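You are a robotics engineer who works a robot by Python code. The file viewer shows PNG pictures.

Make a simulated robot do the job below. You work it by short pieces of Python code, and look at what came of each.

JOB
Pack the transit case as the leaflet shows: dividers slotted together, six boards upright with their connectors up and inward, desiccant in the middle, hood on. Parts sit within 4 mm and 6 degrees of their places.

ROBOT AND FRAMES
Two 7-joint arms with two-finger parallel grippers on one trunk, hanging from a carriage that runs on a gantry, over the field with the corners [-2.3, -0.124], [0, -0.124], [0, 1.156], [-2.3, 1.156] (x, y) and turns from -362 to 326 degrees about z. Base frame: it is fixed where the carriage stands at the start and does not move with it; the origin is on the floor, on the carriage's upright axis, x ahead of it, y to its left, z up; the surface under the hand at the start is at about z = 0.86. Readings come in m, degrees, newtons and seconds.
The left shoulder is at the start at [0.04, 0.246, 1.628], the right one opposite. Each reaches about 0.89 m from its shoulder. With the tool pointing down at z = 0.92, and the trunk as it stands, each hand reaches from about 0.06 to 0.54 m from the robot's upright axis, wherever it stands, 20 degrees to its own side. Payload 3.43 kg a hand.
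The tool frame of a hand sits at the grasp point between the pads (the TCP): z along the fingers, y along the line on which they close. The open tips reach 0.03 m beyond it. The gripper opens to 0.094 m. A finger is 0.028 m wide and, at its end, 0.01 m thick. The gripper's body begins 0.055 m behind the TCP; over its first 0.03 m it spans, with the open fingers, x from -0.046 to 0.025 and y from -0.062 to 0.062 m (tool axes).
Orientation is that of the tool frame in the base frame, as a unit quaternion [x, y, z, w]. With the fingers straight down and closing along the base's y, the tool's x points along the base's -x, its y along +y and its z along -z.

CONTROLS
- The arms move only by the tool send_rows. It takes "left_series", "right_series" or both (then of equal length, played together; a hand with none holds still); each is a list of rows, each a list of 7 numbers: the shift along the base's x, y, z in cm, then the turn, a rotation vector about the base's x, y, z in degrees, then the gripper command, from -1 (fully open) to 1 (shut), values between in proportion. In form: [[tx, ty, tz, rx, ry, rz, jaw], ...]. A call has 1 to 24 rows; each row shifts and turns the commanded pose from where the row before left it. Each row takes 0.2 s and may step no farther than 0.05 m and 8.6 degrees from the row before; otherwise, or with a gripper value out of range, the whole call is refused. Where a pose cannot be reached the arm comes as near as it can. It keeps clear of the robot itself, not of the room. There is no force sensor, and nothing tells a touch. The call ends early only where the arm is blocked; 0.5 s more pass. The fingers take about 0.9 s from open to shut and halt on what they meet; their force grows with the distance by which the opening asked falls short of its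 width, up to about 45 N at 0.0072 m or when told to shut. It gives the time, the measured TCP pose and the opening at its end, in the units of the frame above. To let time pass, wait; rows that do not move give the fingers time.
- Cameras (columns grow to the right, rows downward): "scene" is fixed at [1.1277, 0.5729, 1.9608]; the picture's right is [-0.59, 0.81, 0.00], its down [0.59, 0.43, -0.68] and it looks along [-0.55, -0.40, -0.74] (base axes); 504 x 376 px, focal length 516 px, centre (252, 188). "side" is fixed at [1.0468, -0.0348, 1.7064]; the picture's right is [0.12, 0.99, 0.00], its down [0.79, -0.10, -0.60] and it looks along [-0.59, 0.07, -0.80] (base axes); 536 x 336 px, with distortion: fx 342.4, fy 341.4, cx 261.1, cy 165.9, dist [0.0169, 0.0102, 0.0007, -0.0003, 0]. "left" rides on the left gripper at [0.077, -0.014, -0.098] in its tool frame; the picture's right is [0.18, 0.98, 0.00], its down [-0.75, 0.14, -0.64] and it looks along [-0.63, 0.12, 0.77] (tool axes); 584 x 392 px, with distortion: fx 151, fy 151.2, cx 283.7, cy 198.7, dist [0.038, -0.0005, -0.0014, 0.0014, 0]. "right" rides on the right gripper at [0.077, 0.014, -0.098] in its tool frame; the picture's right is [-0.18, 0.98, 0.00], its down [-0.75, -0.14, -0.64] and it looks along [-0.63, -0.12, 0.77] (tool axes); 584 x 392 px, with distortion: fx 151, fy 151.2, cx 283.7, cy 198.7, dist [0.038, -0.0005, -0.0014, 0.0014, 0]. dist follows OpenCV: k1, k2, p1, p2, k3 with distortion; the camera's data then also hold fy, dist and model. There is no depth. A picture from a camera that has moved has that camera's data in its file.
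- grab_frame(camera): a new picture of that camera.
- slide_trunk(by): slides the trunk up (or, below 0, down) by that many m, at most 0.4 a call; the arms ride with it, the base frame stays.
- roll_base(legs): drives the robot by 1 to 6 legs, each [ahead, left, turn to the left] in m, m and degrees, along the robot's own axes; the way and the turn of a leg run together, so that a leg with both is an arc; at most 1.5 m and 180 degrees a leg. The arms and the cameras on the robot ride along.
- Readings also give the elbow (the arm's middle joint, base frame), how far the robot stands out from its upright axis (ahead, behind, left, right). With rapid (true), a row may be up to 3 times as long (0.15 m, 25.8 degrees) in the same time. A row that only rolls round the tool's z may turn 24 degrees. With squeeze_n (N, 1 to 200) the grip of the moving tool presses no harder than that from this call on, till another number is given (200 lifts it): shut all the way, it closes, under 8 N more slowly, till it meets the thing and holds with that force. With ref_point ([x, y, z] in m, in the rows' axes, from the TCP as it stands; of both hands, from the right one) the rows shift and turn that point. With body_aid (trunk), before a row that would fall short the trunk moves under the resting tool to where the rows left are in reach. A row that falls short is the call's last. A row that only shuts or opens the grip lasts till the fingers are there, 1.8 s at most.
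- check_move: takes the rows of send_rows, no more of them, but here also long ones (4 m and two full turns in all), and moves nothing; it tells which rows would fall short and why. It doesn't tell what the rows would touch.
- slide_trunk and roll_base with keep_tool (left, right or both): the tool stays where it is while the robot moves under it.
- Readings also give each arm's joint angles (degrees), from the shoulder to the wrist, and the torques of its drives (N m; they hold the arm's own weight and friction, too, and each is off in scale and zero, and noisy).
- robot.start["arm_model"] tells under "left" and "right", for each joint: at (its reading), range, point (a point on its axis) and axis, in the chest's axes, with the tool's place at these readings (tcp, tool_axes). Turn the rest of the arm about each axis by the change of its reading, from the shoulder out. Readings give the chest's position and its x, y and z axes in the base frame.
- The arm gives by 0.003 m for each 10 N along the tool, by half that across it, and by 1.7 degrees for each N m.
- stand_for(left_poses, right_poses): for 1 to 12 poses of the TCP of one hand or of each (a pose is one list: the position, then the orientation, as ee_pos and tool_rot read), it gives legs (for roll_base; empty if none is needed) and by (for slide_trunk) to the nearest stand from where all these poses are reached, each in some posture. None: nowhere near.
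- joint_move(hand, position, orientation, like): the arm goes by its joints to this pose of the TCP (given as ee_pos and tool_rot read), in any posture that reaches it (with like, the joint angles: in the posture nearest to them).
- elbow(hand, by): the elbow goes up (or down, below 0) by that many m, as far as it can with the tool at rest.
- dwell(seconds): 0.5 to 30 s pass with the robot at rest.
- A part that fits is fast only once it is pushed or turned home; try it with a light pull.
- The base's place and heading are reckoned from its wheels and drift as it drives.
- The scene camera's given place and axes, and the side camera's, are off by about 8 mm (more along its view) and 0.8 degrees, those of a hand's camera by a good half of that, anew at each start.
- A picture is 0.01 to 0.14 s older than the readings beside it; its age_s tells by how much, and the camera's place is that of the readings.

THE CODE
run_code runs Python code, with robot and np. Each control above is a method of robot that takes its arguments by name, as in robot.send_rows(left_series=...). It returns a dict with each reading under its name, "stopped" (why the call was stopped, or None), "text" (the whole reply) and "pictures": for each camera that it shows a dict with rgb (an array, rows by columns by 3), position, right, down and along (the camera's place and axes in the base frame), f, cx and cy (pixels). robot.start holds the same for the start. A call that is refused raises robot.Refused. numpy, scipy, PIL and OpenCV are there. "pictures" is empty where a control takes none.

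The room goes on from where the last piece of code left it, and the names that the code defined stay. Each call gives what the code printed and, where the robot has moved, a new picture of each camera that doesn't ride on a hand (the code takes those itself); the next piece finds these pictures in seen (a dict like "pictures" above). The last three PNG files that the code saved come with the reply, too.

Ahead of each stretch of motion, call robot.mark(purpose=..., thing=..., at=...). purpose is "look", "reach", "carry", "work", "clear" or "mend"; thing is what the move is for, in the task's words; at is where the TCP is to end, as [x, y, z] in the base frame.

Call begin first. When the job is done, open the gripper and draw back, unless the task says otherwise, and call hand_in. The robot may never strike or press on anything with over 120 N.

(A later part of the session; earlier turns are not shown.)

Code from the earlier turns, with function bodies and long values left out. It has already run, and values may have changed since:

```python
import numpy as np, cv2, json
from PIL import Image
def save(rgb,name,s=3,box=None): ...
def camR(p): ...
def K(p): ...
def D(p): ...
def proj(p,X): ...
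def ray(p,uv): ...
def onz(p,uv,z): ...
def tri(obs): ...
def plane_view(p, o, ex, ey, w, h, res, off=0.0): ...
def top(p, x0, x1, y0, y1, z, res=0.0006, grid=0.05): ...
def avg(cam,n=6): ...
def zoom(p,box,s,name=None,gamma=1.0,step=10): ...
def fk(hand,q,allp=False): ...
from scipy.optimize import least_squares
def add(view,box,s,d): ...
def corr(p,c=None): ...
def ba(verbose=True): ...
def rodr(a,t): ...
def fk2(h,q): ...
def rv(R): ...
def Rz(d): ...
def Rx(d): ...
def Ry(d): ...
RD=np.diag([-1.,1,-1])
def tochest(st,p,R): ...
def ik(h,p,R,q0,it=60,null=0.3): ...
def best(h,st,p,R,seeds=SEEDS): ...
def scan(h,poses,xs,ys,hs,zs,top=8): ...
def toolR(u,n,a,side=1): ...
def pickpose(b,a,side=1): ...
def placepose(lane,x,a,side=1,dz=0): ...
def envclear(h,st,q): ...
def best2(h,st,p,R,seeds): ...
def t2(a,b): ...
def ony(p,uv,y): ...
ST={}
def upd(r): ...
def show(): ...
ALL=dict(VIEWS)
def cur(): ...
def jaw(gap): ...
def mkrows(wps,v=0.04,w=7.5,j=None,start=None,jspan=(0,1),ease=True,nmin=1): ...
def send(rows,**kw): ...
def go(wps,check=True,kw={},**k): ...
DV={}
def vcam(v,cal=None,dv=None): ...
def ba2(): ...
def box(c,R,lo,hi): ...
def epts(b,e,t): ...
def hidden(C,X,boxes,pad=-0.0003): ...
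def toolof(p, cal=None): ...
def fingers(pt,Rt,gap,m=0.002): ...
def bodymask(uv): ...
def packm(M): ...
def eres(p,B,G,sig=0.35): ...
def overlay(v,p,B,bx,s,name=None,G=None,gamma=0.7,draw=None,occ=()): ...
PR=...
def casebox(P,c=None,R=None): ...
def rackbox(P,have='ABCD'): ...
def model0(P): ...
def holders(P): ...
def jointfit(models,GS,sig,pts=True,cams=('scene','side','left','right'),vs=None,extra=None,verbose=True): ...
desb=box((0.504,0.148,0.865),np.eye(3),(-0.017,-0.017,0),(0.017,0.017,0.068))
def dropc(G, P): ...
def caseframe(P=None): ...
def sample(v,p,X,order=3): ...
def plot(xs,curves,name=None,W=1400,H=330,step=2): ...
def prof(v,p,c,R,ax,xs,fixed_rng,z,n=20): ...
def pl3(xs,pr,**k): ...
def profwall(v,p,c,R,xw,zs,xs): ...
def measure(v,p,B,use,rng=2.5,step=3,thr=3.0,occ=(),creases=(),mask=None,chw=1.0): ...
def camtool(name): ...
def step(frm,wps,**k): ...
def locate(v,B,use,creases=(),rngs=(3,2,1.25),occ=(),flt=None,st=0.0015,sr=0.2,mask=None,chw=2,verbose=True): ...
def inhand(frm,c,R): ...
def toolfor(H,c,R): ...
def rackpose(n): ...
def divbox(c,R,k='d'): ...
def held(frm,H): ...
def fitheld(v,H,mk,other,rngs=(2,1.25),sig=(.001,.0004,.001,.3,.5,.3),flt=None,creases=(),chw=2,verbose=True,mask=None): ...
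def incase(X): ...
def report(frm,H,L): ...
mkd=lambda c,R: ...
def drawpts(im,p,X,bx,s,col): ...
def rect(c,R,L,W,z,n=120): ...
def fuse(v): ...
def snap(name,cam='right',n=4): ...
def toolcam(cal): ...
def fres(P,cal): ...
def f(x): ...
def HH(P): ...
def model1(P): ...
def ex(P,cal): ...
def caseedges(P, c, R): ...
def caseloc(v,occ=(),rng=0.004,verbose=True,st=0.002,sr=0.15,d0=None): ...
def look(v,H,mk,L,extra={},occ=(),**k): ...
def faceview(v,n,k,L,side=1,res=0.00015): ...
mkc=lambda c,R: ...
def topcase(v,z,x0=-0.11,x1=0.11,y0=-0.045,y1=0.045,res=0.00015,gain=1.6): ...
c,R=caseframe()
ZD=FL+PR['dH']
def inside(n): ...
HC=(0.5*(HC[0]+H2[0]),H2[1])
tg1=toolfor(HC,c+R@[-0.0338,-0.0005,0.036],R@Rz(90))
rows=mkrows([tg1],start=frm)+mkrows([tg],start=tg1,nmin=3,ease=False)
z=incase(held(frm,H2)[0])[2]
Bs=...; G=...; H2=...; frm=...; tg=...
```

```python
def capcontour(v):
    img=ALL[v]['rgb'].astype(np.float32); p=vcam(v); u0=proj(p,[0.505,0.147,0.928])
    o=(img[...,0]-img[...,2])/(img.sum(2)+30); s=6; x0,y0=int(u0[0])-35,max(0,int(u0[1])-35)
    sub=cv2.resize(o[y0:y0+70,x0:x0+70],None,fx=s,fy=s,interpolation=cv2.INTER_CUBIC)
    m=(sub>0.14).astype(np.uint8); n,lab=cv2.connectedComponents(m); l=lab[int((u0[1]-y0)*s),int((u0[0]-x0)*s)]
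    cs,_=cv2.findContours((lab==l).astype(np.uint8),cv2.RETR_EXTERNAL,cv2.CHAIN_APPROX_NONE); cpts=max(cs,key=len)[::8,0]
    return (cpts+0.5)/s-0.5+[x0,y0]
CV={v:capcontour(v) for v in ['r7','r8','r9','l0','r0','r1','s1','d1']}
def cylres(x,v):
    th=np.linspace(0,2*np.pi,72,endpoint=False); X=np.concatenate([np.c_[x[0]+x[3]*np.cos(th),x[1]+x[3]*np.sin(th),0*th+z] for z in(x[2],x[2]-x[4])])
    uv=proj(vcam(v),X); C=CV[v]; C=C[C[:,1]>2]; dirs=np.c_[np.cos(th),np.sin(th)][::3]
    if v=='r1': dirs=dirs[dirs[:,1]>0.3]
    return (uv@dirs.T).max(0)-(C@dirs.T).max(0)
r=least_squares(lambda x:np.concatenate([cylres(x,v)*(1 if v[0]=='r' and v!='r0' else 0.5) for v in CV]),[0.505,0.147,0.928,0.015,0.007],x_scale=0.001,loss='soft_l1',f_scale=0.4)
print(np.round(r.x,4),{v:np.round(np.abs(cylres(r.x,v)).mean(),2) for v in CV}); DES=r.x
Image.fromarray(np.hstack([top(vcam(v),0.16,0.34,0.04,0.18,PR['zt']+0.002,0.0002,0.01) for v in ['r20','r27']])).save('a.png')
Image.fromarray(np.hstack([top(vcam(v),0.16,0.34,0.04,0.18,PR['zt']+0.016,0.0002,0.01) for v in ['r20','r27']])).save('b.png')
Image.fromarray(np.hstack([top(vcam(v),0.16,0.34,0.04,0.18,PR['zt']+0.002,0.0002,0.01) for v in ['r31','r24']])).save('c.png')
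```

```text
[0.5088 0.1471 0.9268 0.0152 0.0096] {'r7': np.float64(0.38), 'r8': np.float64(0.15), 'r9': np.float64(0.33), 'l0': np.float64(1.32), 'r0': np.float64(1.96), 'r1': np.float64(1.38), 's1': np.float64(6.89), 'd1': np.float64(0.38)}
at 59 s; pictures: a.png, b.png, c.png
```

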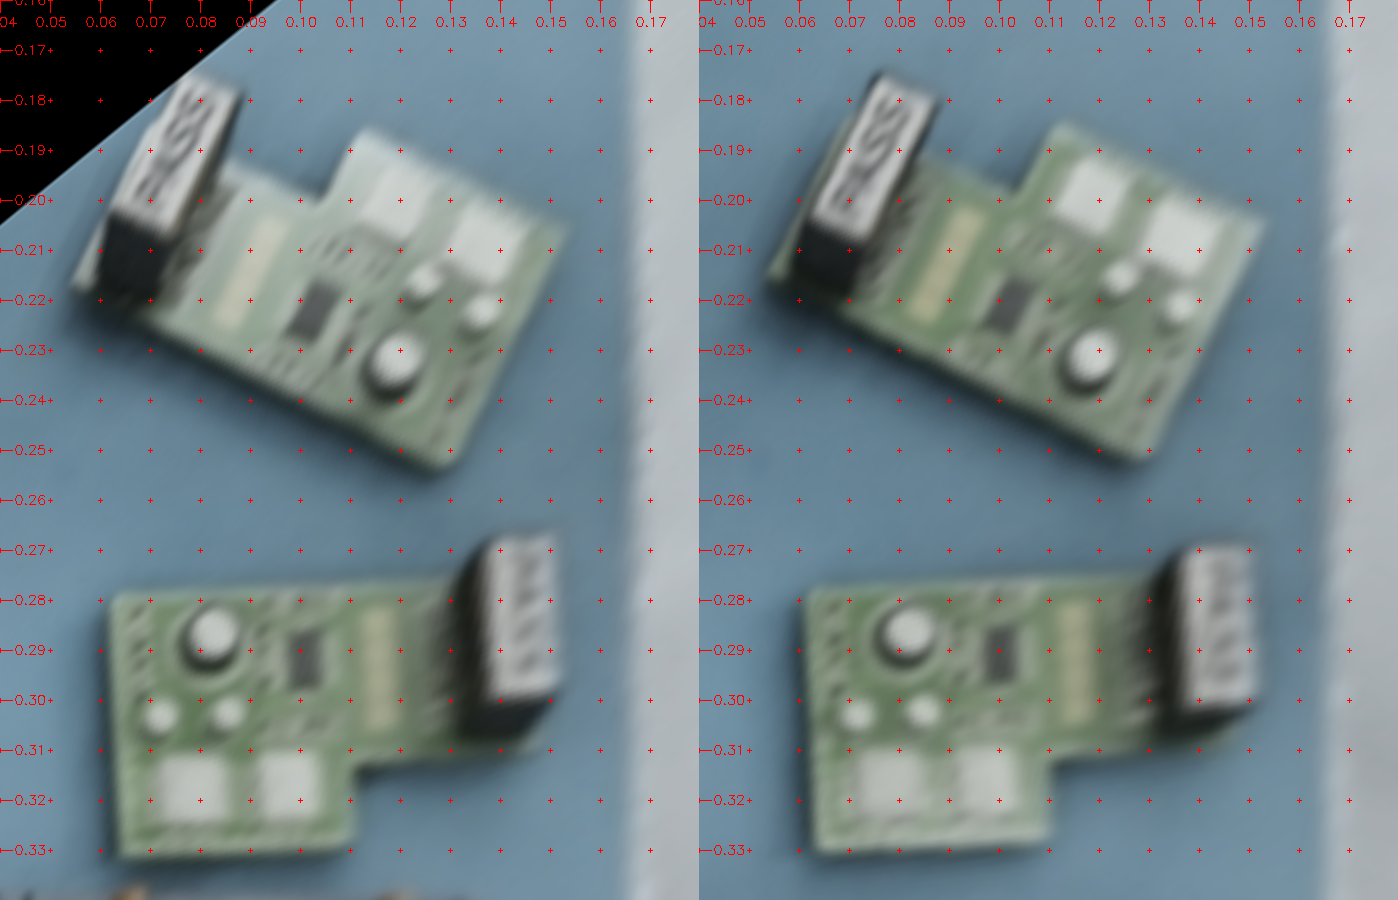

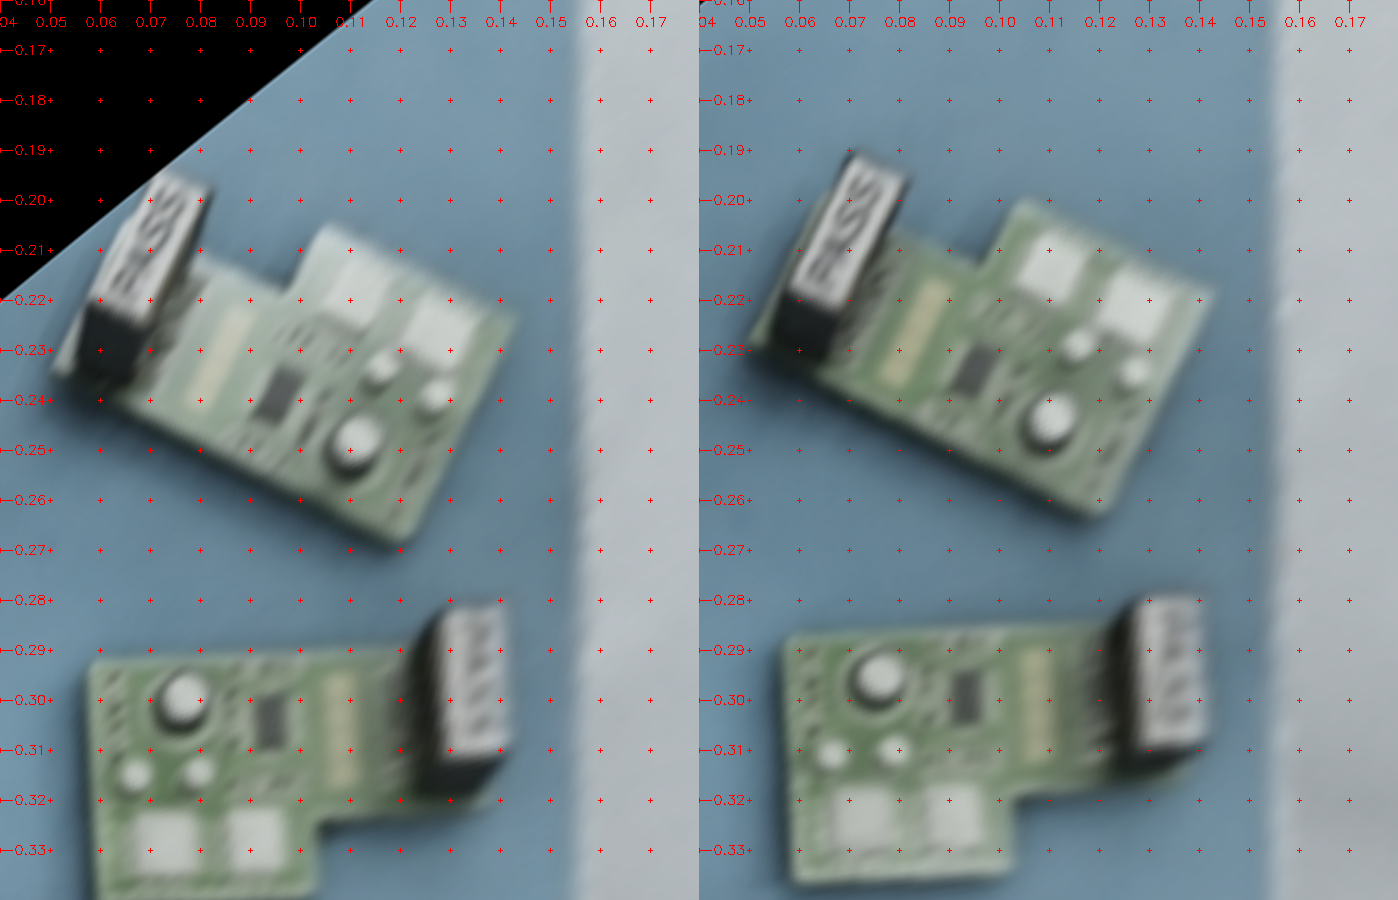

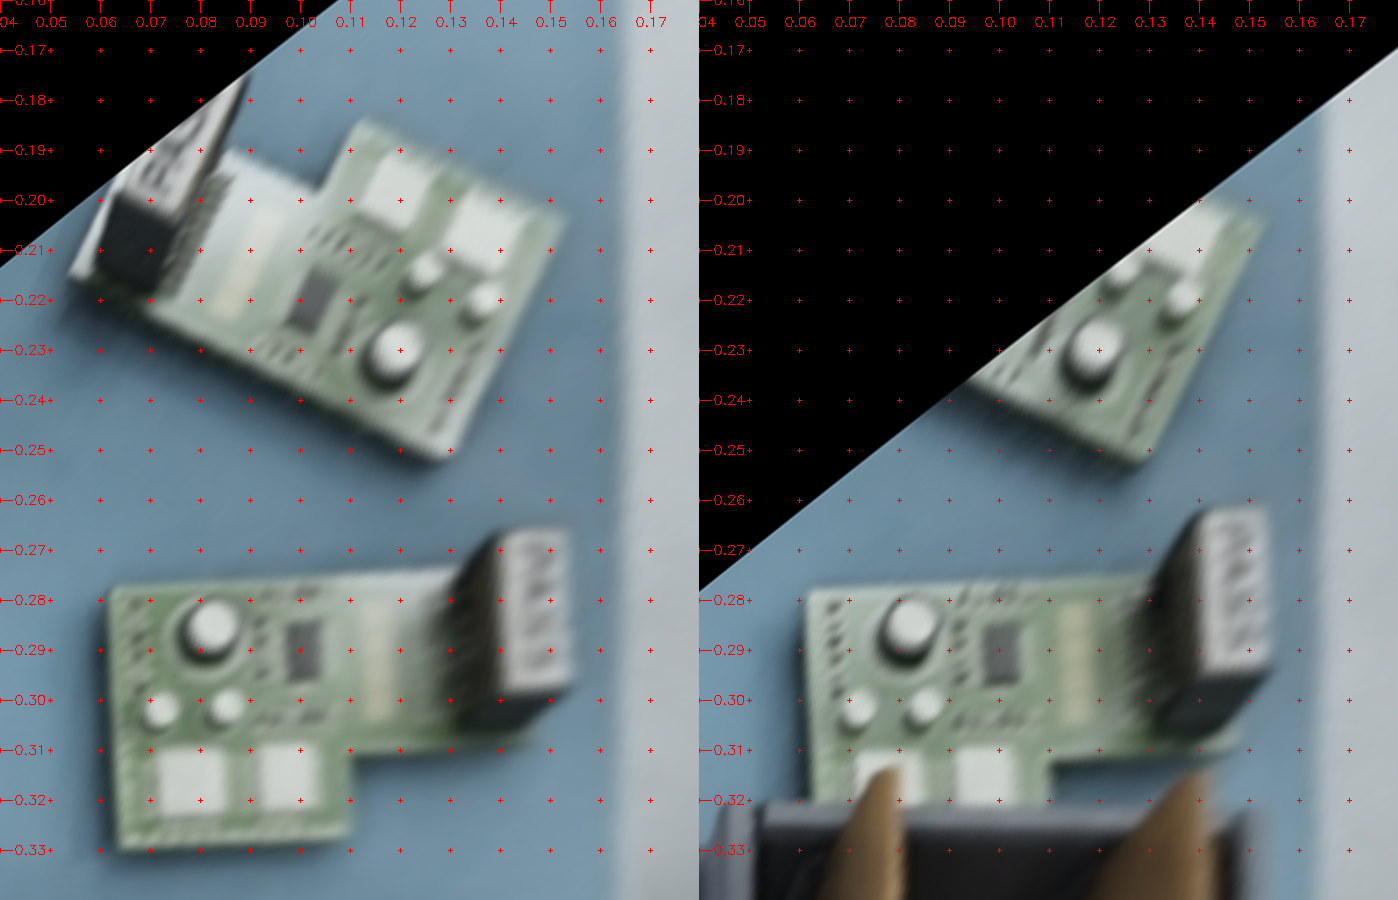

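```python
robot.mark(purpose='clear',thing='cross divider',at=[0.4415,0.068,0.975])
r=send([[0,0,0,0,0,0,jaw(0.012)]])
robot.mark(purpose='reach',thing='desiccant',at=[0.5083,0.147,0.942])
R90=caseframe()[1]@Rz(90)@RD
f0=(frm[0]+[0,0,-0.001],frm[1]); tg=(np.array([0.5083,0.147,0.942]),R90)
step(f0,[(f0[0]+[0,0,0.028],f0[1]),(f0[0]+[0.02,0.022,0.044],R90),(tg[0]+[-0.003,-0.004,0.03],R90),tg],j=jaw(0.052),jspan=(0.25,0.6),v=0.028)
snap('r32'); snap('s32','scene'); snap('d32','side')
frm=caseloc('r32',occ=list(inside(4).values()))
def cyl(im,p,x,bx,s,H=0.064,R=np.eye(3)):
    th=np.linspace(0,2*np.pi,60)
    for dz in(0,-x[4],-H): drawpts(im,p,np.array(x[:3])+np.c_[x[3]*np.cos(th),x[3]*np.sin(th),0*th+dz]@R.T,bx,s,(0,255,0))
bx=(190,0,400,230); im=overlay('r32',vcam('r32'),{**casebox(PR),**inside(4)},bx,6); cyl(im,vcam('r32'),DES,bx,6); Image.fromarray(im).save('a.png')
zoom(ALL['r32'],(0,0,584,300),2.5,'b.png',0.8,20)
```

```text
n 7 asked [66.8 78.9  6.5] read [68.2 78.1  6.7] pos [0.5102 0.1456 0.9439] rot err [-0.49 -0.16 -0.36] gap 0.0514 q [-7.3, -2.5, 20.5, 95.8, 4.9, -88.0, -79.1] tq [6.64, 3.33, 0.1, 8.7, 0.08, 0.0, 0.04]
r32 dv [-1.4  0.5 -0.5] [ 0.03  0.01 -0.02] sd [0.5 0.3 0.1] tool [0.5082 0.1467 0.9437] [-0.37  0.26 88.61] res {3: -0.0, 4: -0.1, 5: 0.2, 7: 0.1, 10: -0.0}
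at 62 s; pictures: scene, side, a.png, b.png
```

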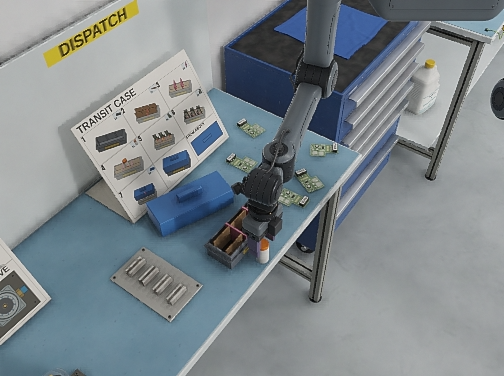

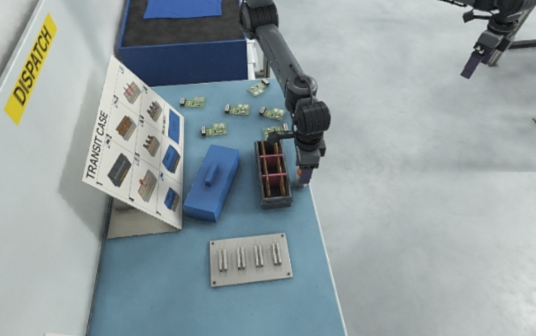

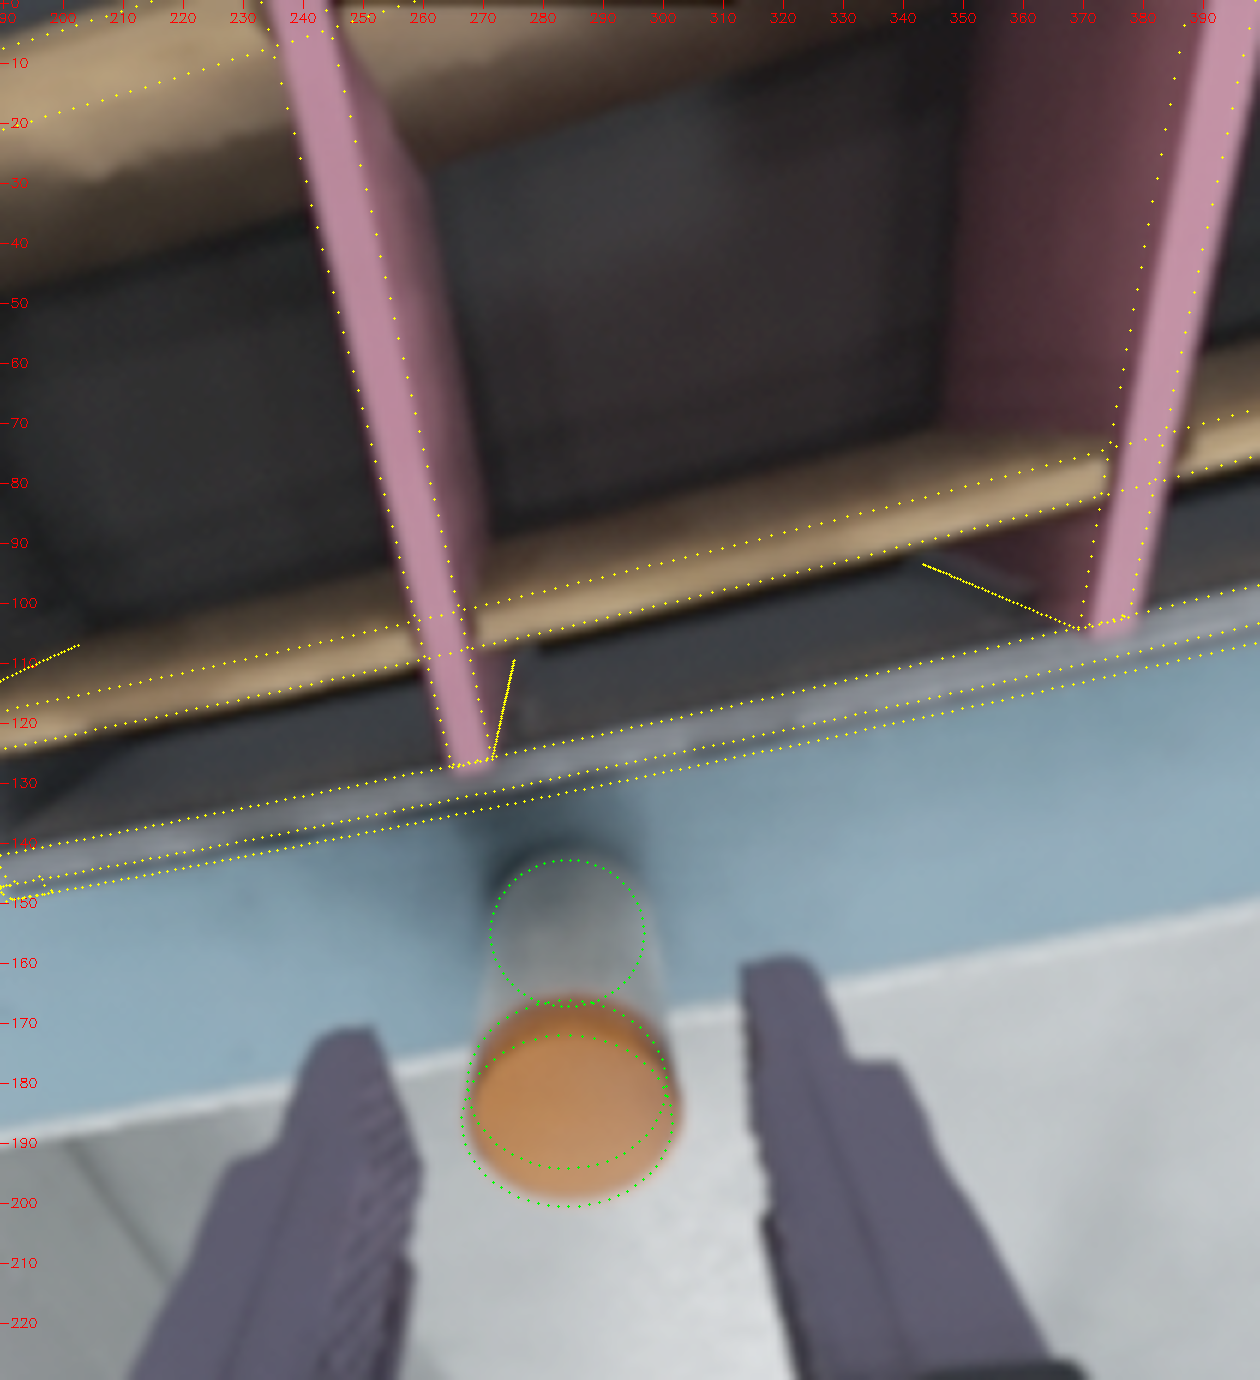

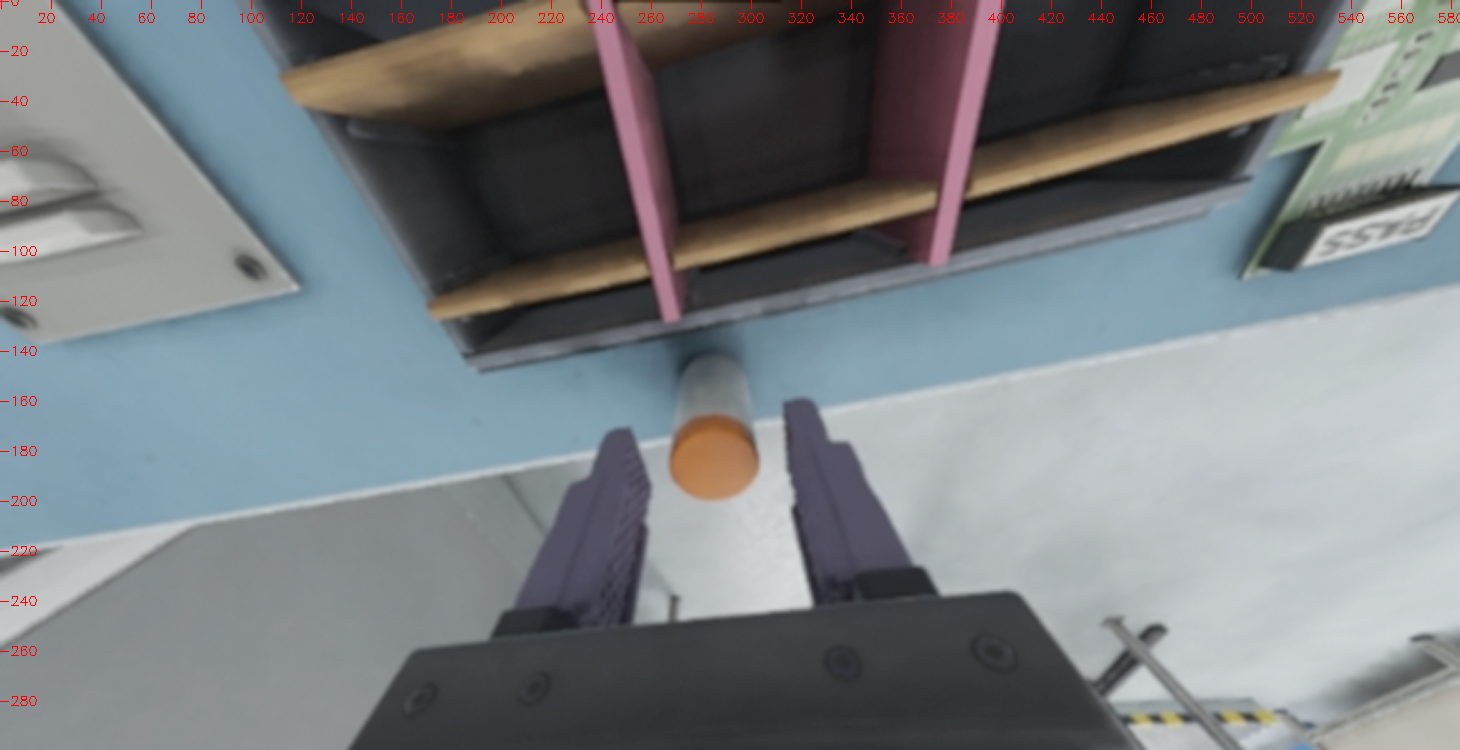

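```python
r=send([[0,-0.05,-0.2,0,0,0,jaw(0.04)],[0,0,0,0,0,0,1.0]],squeeze_n=20); show()
snap('r33'); frm=caseloc('r33',occ=list(inside(4).values()))
HS=inhand(frm,[0.5082,0.146,PR['zt']],np.eye(3)); HS=(np.array([HS[0][0],0,HS[0][2]]),HS[1]); print(HS[0])
c,R=caseframe()
tgt=lambda z:(c+R@[0,-0.0003,z]-R90@HS[0],R90)
robot.mark(purpose='carry',thing='desiccant',at=[0.4753,0.066,0.944])
p0=frm[0]; tg=tgt(ZD+0.005)
step(frm,[(p0+[0,0,0.035],R90),(p0+[-0.003,-0.007,0.068],R90),(tg[0]+[0.004,0.01,0.01],R90),tg],v=0.028)
snap('r34'); snap('s34','scene'); snap('d34','side'); DV['r34']=np.zeros(6)
def desbox(frm): return box(frm[0]+frm[1]@HS[0],np.eye(3),(-0.016,-0.016,0),(0.016,0.016,0.065))
frm=caseloc('r34',occ=list(inside(4).values())+[desbox(camtool('r34'))])
b=frm[0]+frm[1]@HS[0]; print(incase(b)*1000)
bx=(200,90,370,220); im=overlay('r34',vcam('r34'),{**casebox(PR),**inside(4)},bx,8); cyl(im,vcam('r34'),[b[0],b[1],b[2]+0.0642,0.0152,0.0096],bx,8); Image.fromarray(im).save('a.png')
Image.fromarray(np.hstack([zoom(ALL['d34'],(250,135,300,185),14,None,0.7),zoom(ALL['s34'],(220,195,270,245),14,None,0.7)])).save('b.png')
```

```text
{'t': 63.5, 'stopped': None, 'right_ee_pos': [0.5106, 0.1447, 0.943], 'right_tool_rot': [-0.698, 0.716, -0.004, -0.002], 'right_finger_gap': 0.031, 'right_joint angles': [-7.4, -2.6, 20.5, 95.4, 4.8, -87.6, -79.1], 'right_joint torques': [6.55, 4.34, -0.29, 8.74, 0.17, -0.02, 0.09], 'robot x, y, heading': [0.0001, 0.252, 35.0], 'chest position': [-0.001, 0.2483, 1.5191]}
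r33 dv [-1.1  0.9 -2.2] [ 0.08 -0.03  0.04] sd [0.5 0.3 0.1] tool [0.509  0.1467 0.9403] [-0.34  0.13 88.6 ] res {3: -0.1, 4: -0.1, 5: 0.3, 7: 0.0, 10: 0.0}
[0.00031971 0.         0.07764791]
n 7 asked [-33.7 -80.4  63.7] read [-35.7 -80.4  63.2] pos [0.4749 0.0643 1.0062] rot err [-0.24 -0.08  0.13] gap 0.0308 q [-13.6, -7.9, 32.7, 112.9, 5.3, -97.0, -92.9] tq [3.81, 4.5, -0.16, 8.92, 0.17, 0.03, 0.11]
r34 dv [-0.1  0.3 -0.5] [0.1  0.05 0.14] sd [0.6 0.5 0.3] tool [0.4744 0.0655 1.0067] [-0.11  0.   89.22] res {0: -0.4, 1: -0.0, 2: -1.1, 4: 0.2, 7: -0.1, 10: -0.1}
[-0.83032883 -1.24564518 66.48116573]
at 65 s; pictures: scene, side, a.png, b.png
```

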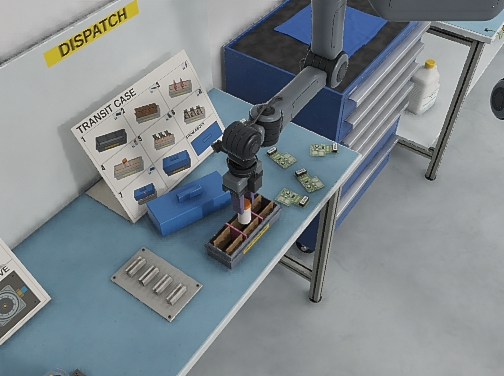

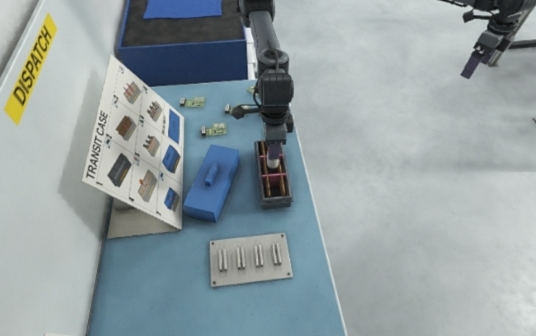

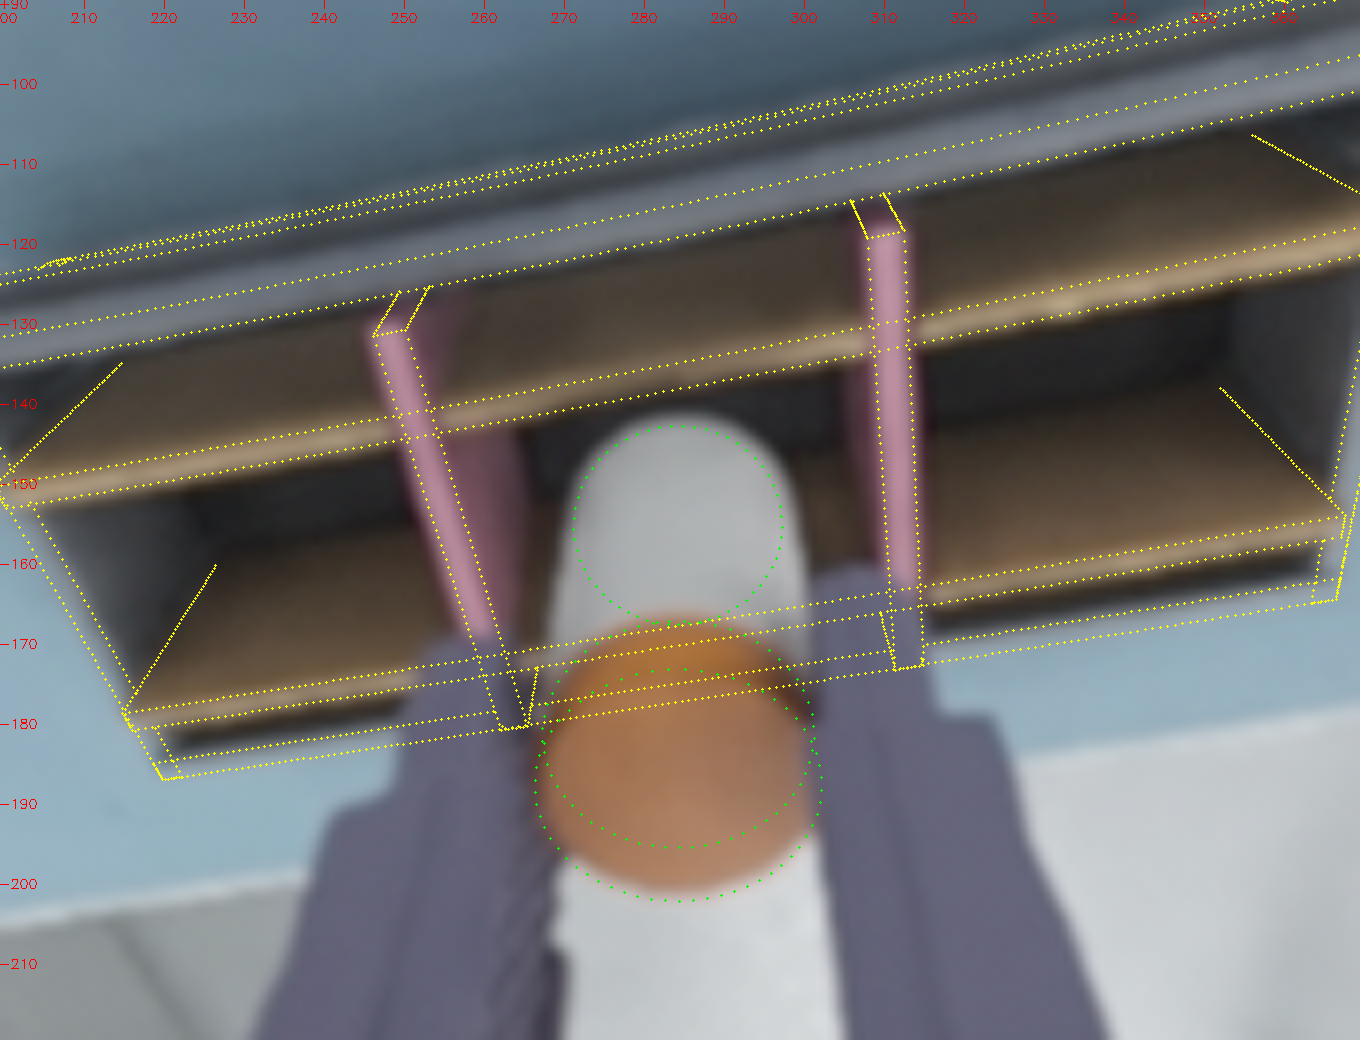

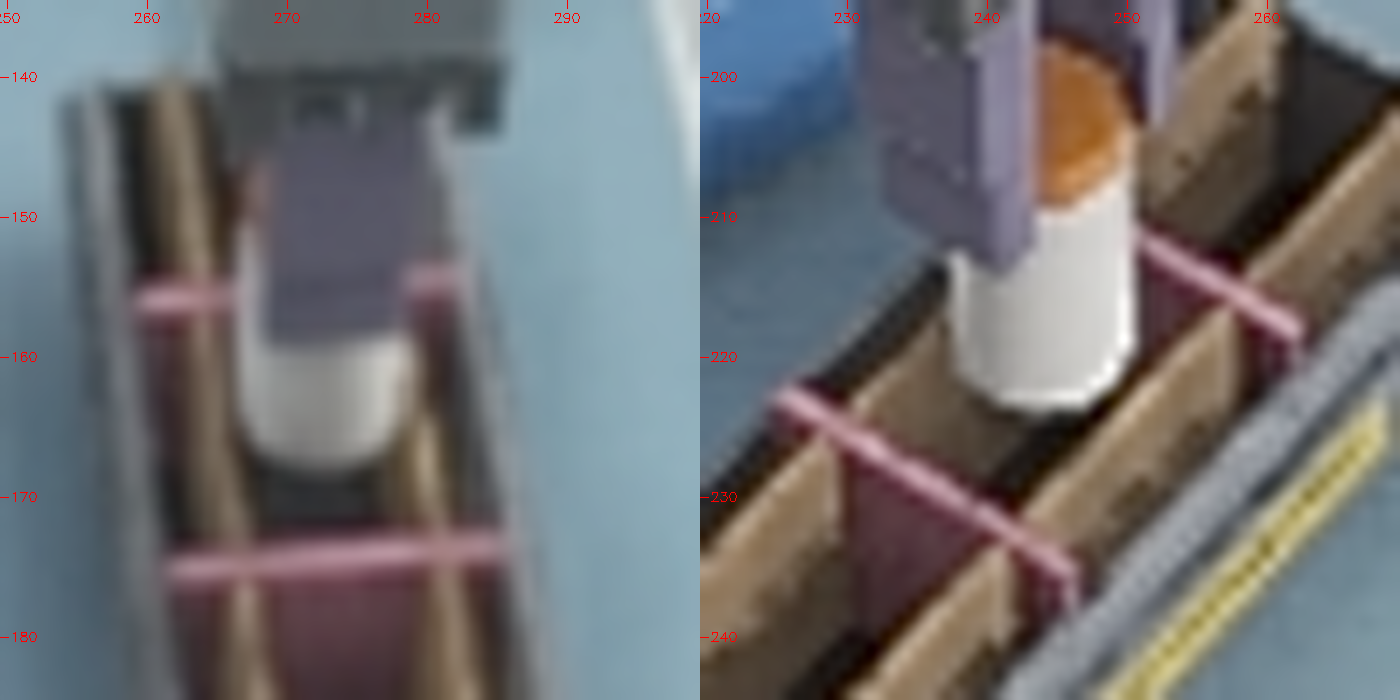

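```python
HS=(HS[0]+[0.0005,0,0],HS[1])
tg1=tgt(ZD+0.002); tg=tgt(0.0012)
rows=mkrows([tg1],start=frm)+mkrows([tg],start=tg1,nmin=6)
send(rows); show()
snap('r35'); DV['r35']=np.zeros(6)
frm=caseloc('r35',occ=list(inside(4).values())+[desbox(camtool('r35'))])
b=frm[0]+frm[1]@HS[0]; print(incase(b)*1000)
bx=(200,110,370,230); im=overlay('r35',vcam('r35'),{**casebox(PR),**inside(4)},bx,8); cyl(im,vcam('r35'),[b[0],b[1],b[2]+0.0642,0.0155,0.0096],bx,8); Image.fromarray(im).save('a.png')
```

```text
{'t': 67.1, 'stopped': None, 'right_ee_pos': [0.4783, 0.0656, 0.9445], 'right_tool_rot': [-0.701, 0.713, -0.001, -0.001], 'right_finger_gap': 0.031, 'right_joint angles': [-12.0, -8.3, 33.7, 102.1, 4.2, -87.5, -92.9], 'right_joint torques': [1.8, 3.45, 0.08, 5.05, 0.28, 0.72, 0.07], 'robot x, y, heading': [0.0001, 0.252, 35.0], 'chest position': [-0.0008, 0.2482, 1.5192]}
r35 dv [-0.1  0.4 -1. ] [0.06 0.04 0.09] sd [0.5 0.3 0.2] tool [0.4779 0.0666 0.9446] [-6.00e-02  9.00e-02  8.92e+01] res {0: -0.7, 1: -0.0, 2: -0.5, 4: 0.1, 6: -0.2, 7: -0.2, 10: -0.1}
[ 2.52874401 -0.60555145  4.31019443]
at 67 s; pictures: scene, side, a.png
```

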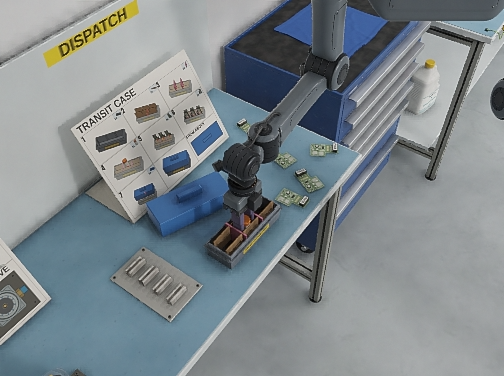

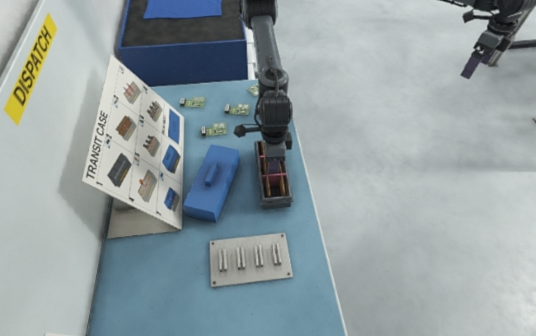

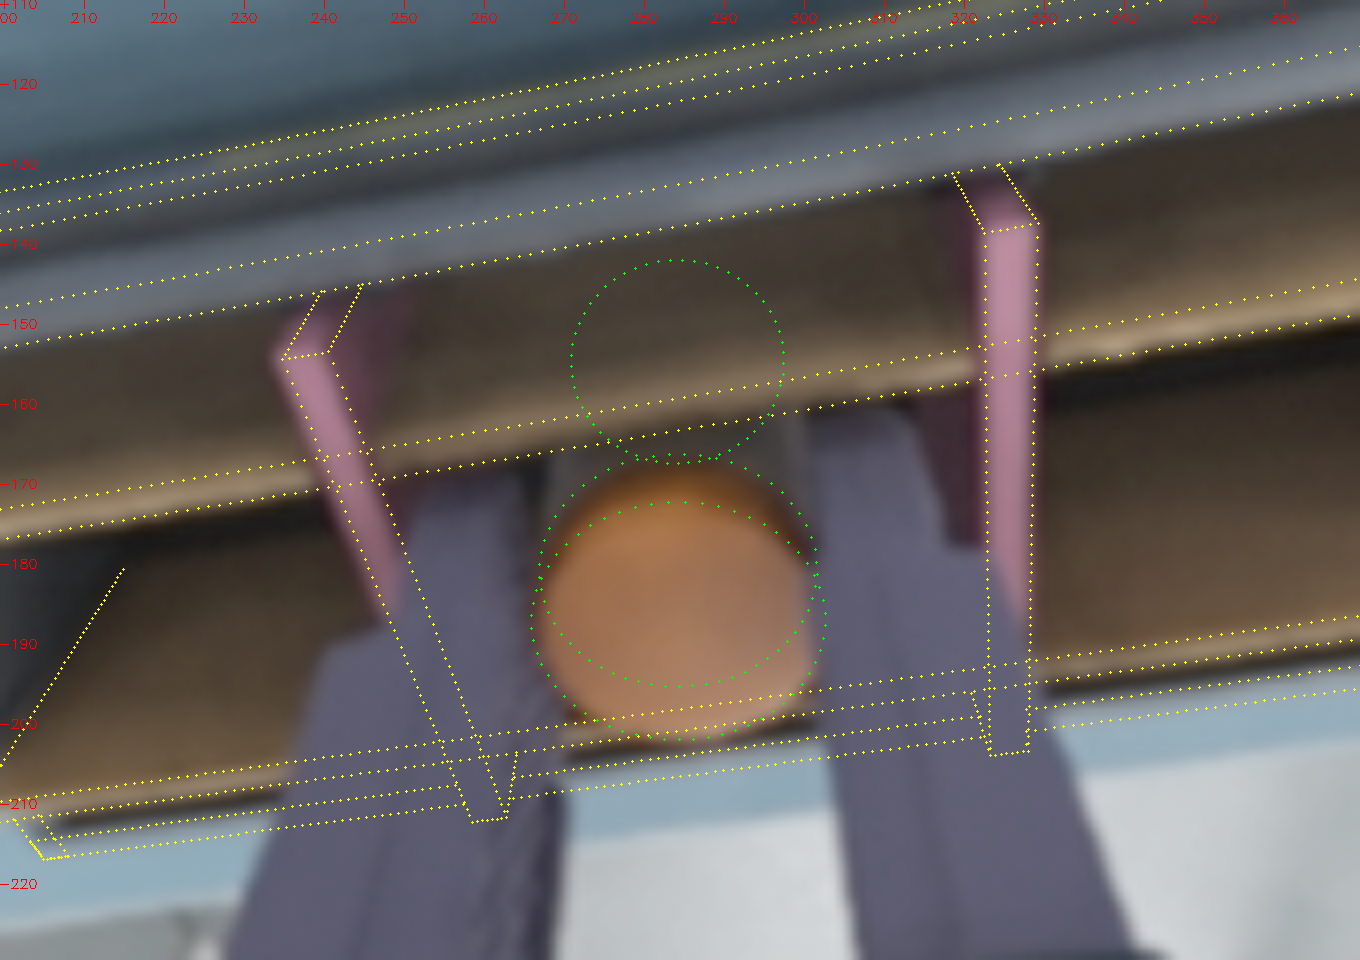

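```python
send([[0,0,0.33,0,0,0,1.0],[-0.2,0.02,0.02,0,0,0,1.0],[0,0,-0.08,0,0,0,1.0]]); show()
snap('r36'); DV['r36']=np.zeros(6)
frm=caseloc('r36',occ=list(inside(4).values())+[desbox(camtool('r36'))])
b=frm[0]+frm[1]@HS[0]; print(incase(b)*1000)
bx=(200,110,370,230); im=overlay('r36',vcam('r36'),{**casebox(PR),**inside(4)},bx,8); cyl(im,vcam('r36'),[b[0],b[1],b[2]+0.0642,0.0155,0.0096],bx,8); Image.fromarray(im).save('a.png')
```

```text
{'t': 67.7, 'stopped': None, 'right_ee_pos': [0.4771, 0.0665, 0.9467], 'right_tool_rot': [-0.702, 0.712, -0.004, 0.003], 'right_finger_gap': 0.0309, 'right_joint angles': [-12.6, -8.6, 33.5, 102.7, 4.2, -86.9, -92.9], 'right_joint torques': [2.33, 2.37, 0.25, 6.76, 0.13, -0.34, 0.03], 'robot x, y, heading': [0.0002, 0.252, 35.0], 'chest position': [-0.0006, 0.2482, 1.5188]}
r36 dv [ 0.5  0.2 -1.2] [0.04 0.05 0.06] sd [0.5 0.3 0.2] tool [0.4767 0.0667 0.9446] [-0.51 -0.29 89.18] res {0: -0.8, 1: -0.1, 2: -0.7, 4: 0.0, 6: -0.2, 7: -0.1, 10: 0.0}
[ 2.08770845 -0.60410604  4.38590324]
at 68 s; pictures: scene, side, a.png
```

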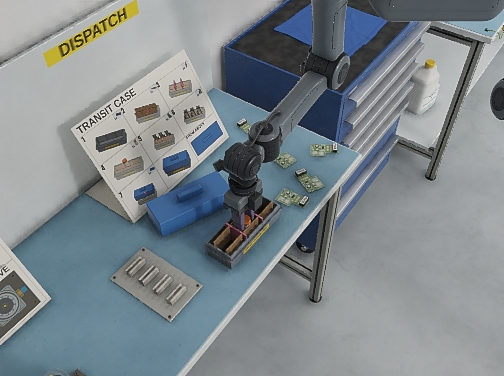

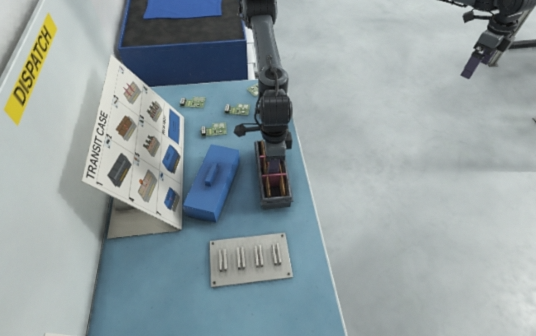

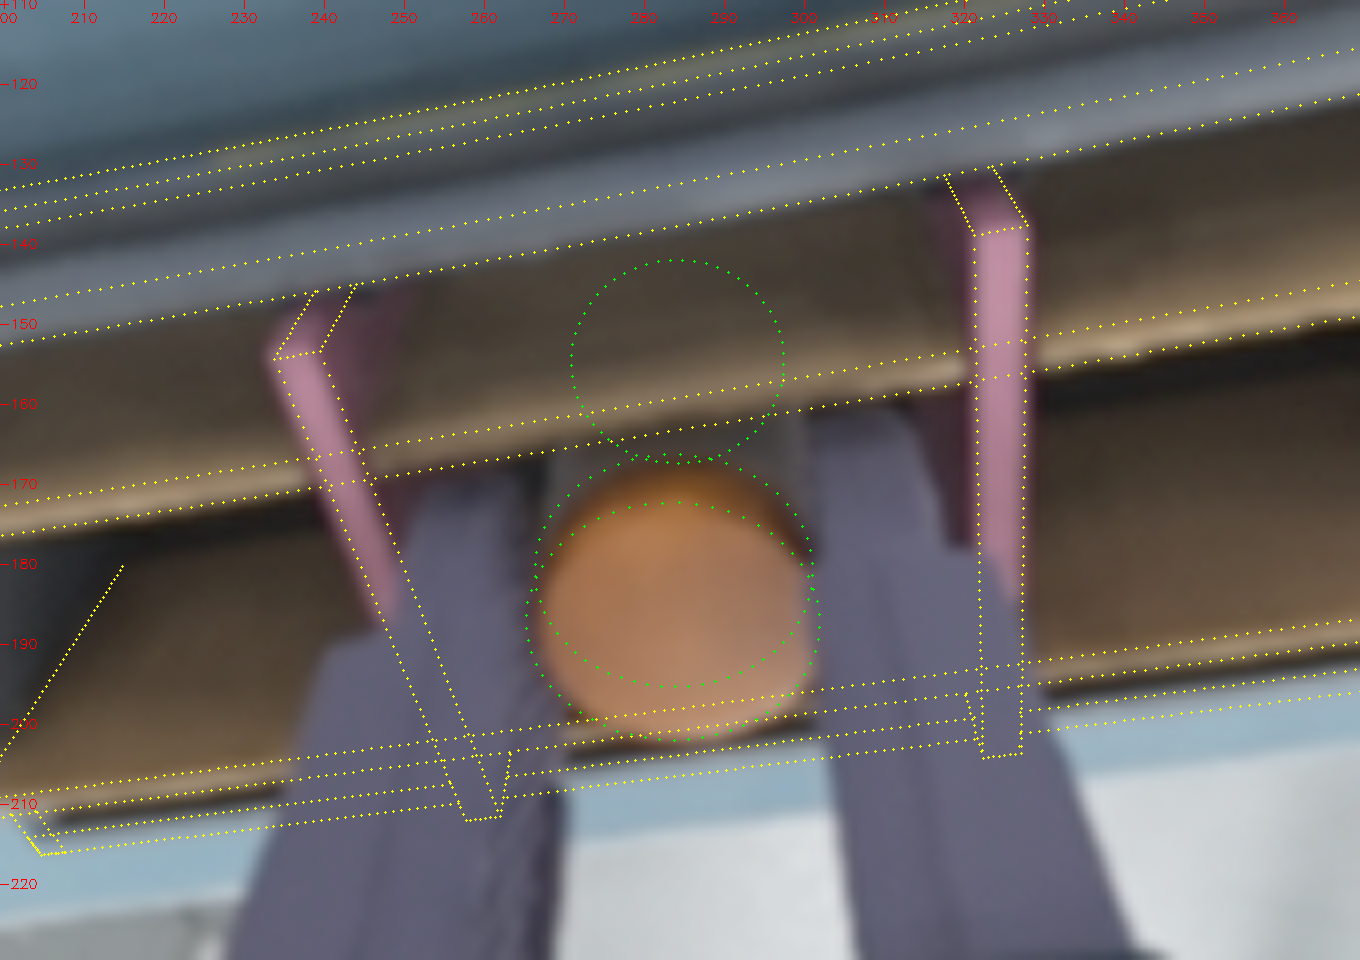

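```python
send([[0,0,0.4,0,0,0,1.0]]); show()
snap('r37'); DV['r37']=np.zeros(6)
frm=caseloc('r37',occ=list(inside(4).values())+[desbox(camtool('r37'))])
b=frm[0]+frm[1]@HS[0]; print(incase(b)*1000)
```

```text
{'t': 68.4, 'stopped': None, 'right_ee_pos': [0.4759, 0.0663, 0.9471], 'right_tool_rot': [-0.702, 0.713, -0.003, 0.0], 'right_finger_gap': 0.0309, 'right_joint angles': [-12.6, -8.5, 33.5, 102.9, 4.2, -87.5, -92.8], 'right_joint torques': [3.96, 3.82, -0.23, 9.04, 0.12, -0.1, 0.08], 'robot x, y, heading': [0.0001, 0.252, 35.0], 'chest position': [-0.001, 0.2483, 1.5188]}
r37 dv [-1.3  0.4 -3.6] [0.17 0.16 0.05] sd [0.5 0.3 0.2] tool [0.4738 0.0674 0.9438] [-3.000e-02  3.000e-02  8.912e+01] res {0: -0.9, 1: 0.1, 2: -0.8, 4: 0.4, 6: -0.3, 7: -0.2, 10: -0.1}
[-1.59327318  0.2366392   3.50342889]
at 68 s; pictures: scene, side
```

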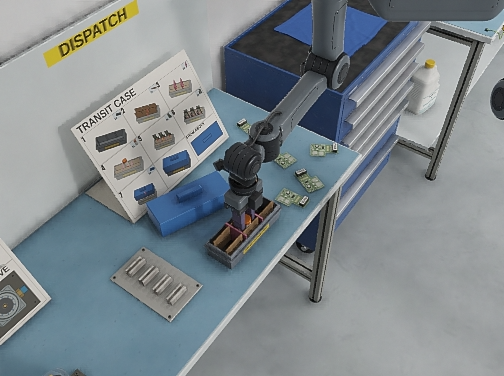

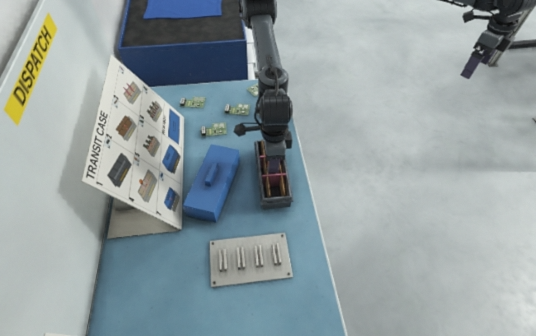

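```python
bx=(170,110,390,230)
Image.fromarray(np.vstack([overlay(v,vcam(v),{**casebox(PR),**inside(4)},bx,6) for v in ['r36','r37']])).save('a.png')
def flow(a,b,pts,w=7):
    A=ALL[a]['rgb'].astype(np.float32).mean(2); Bb=ALL[b]['rgb'].astype(np.float32).mean(2); Bb*=A.mean()/Bb.mean()
    q,st,_=cv2.calcOpticalFlowPyrLK(A.clip(0,255).astype(np.uint8),Bb.clip(0,255).astype(np.uint8),np.float32(pts).reshape(-1,1,2),None,winSize=(2*w+1,2*w+1),maxLevel=1)
    return np.round(q.reshape(-1,2)-pts,2).tolist()
pts=np.array([(237,154),(324,138),(243,168),(324,153),(203,212),(284,200)])
print(flow('r35','r36',pts)); print(flow('r36','r37',pts))
```

```text
[[-0.88, -0.06], [-1.01, 0.44], [-0.9, -0.03], [-0.96, 0.24], [-0.41, -0.42], [0.08, -0.01]]
[[-2.4, 0.12], [-3.31, 0.09], [-2.24, 0.26], [-3.19, -0.28], [-1.84, 0.14], [-0.72, -0.28]]
at 68 s; pictures: a.png
```

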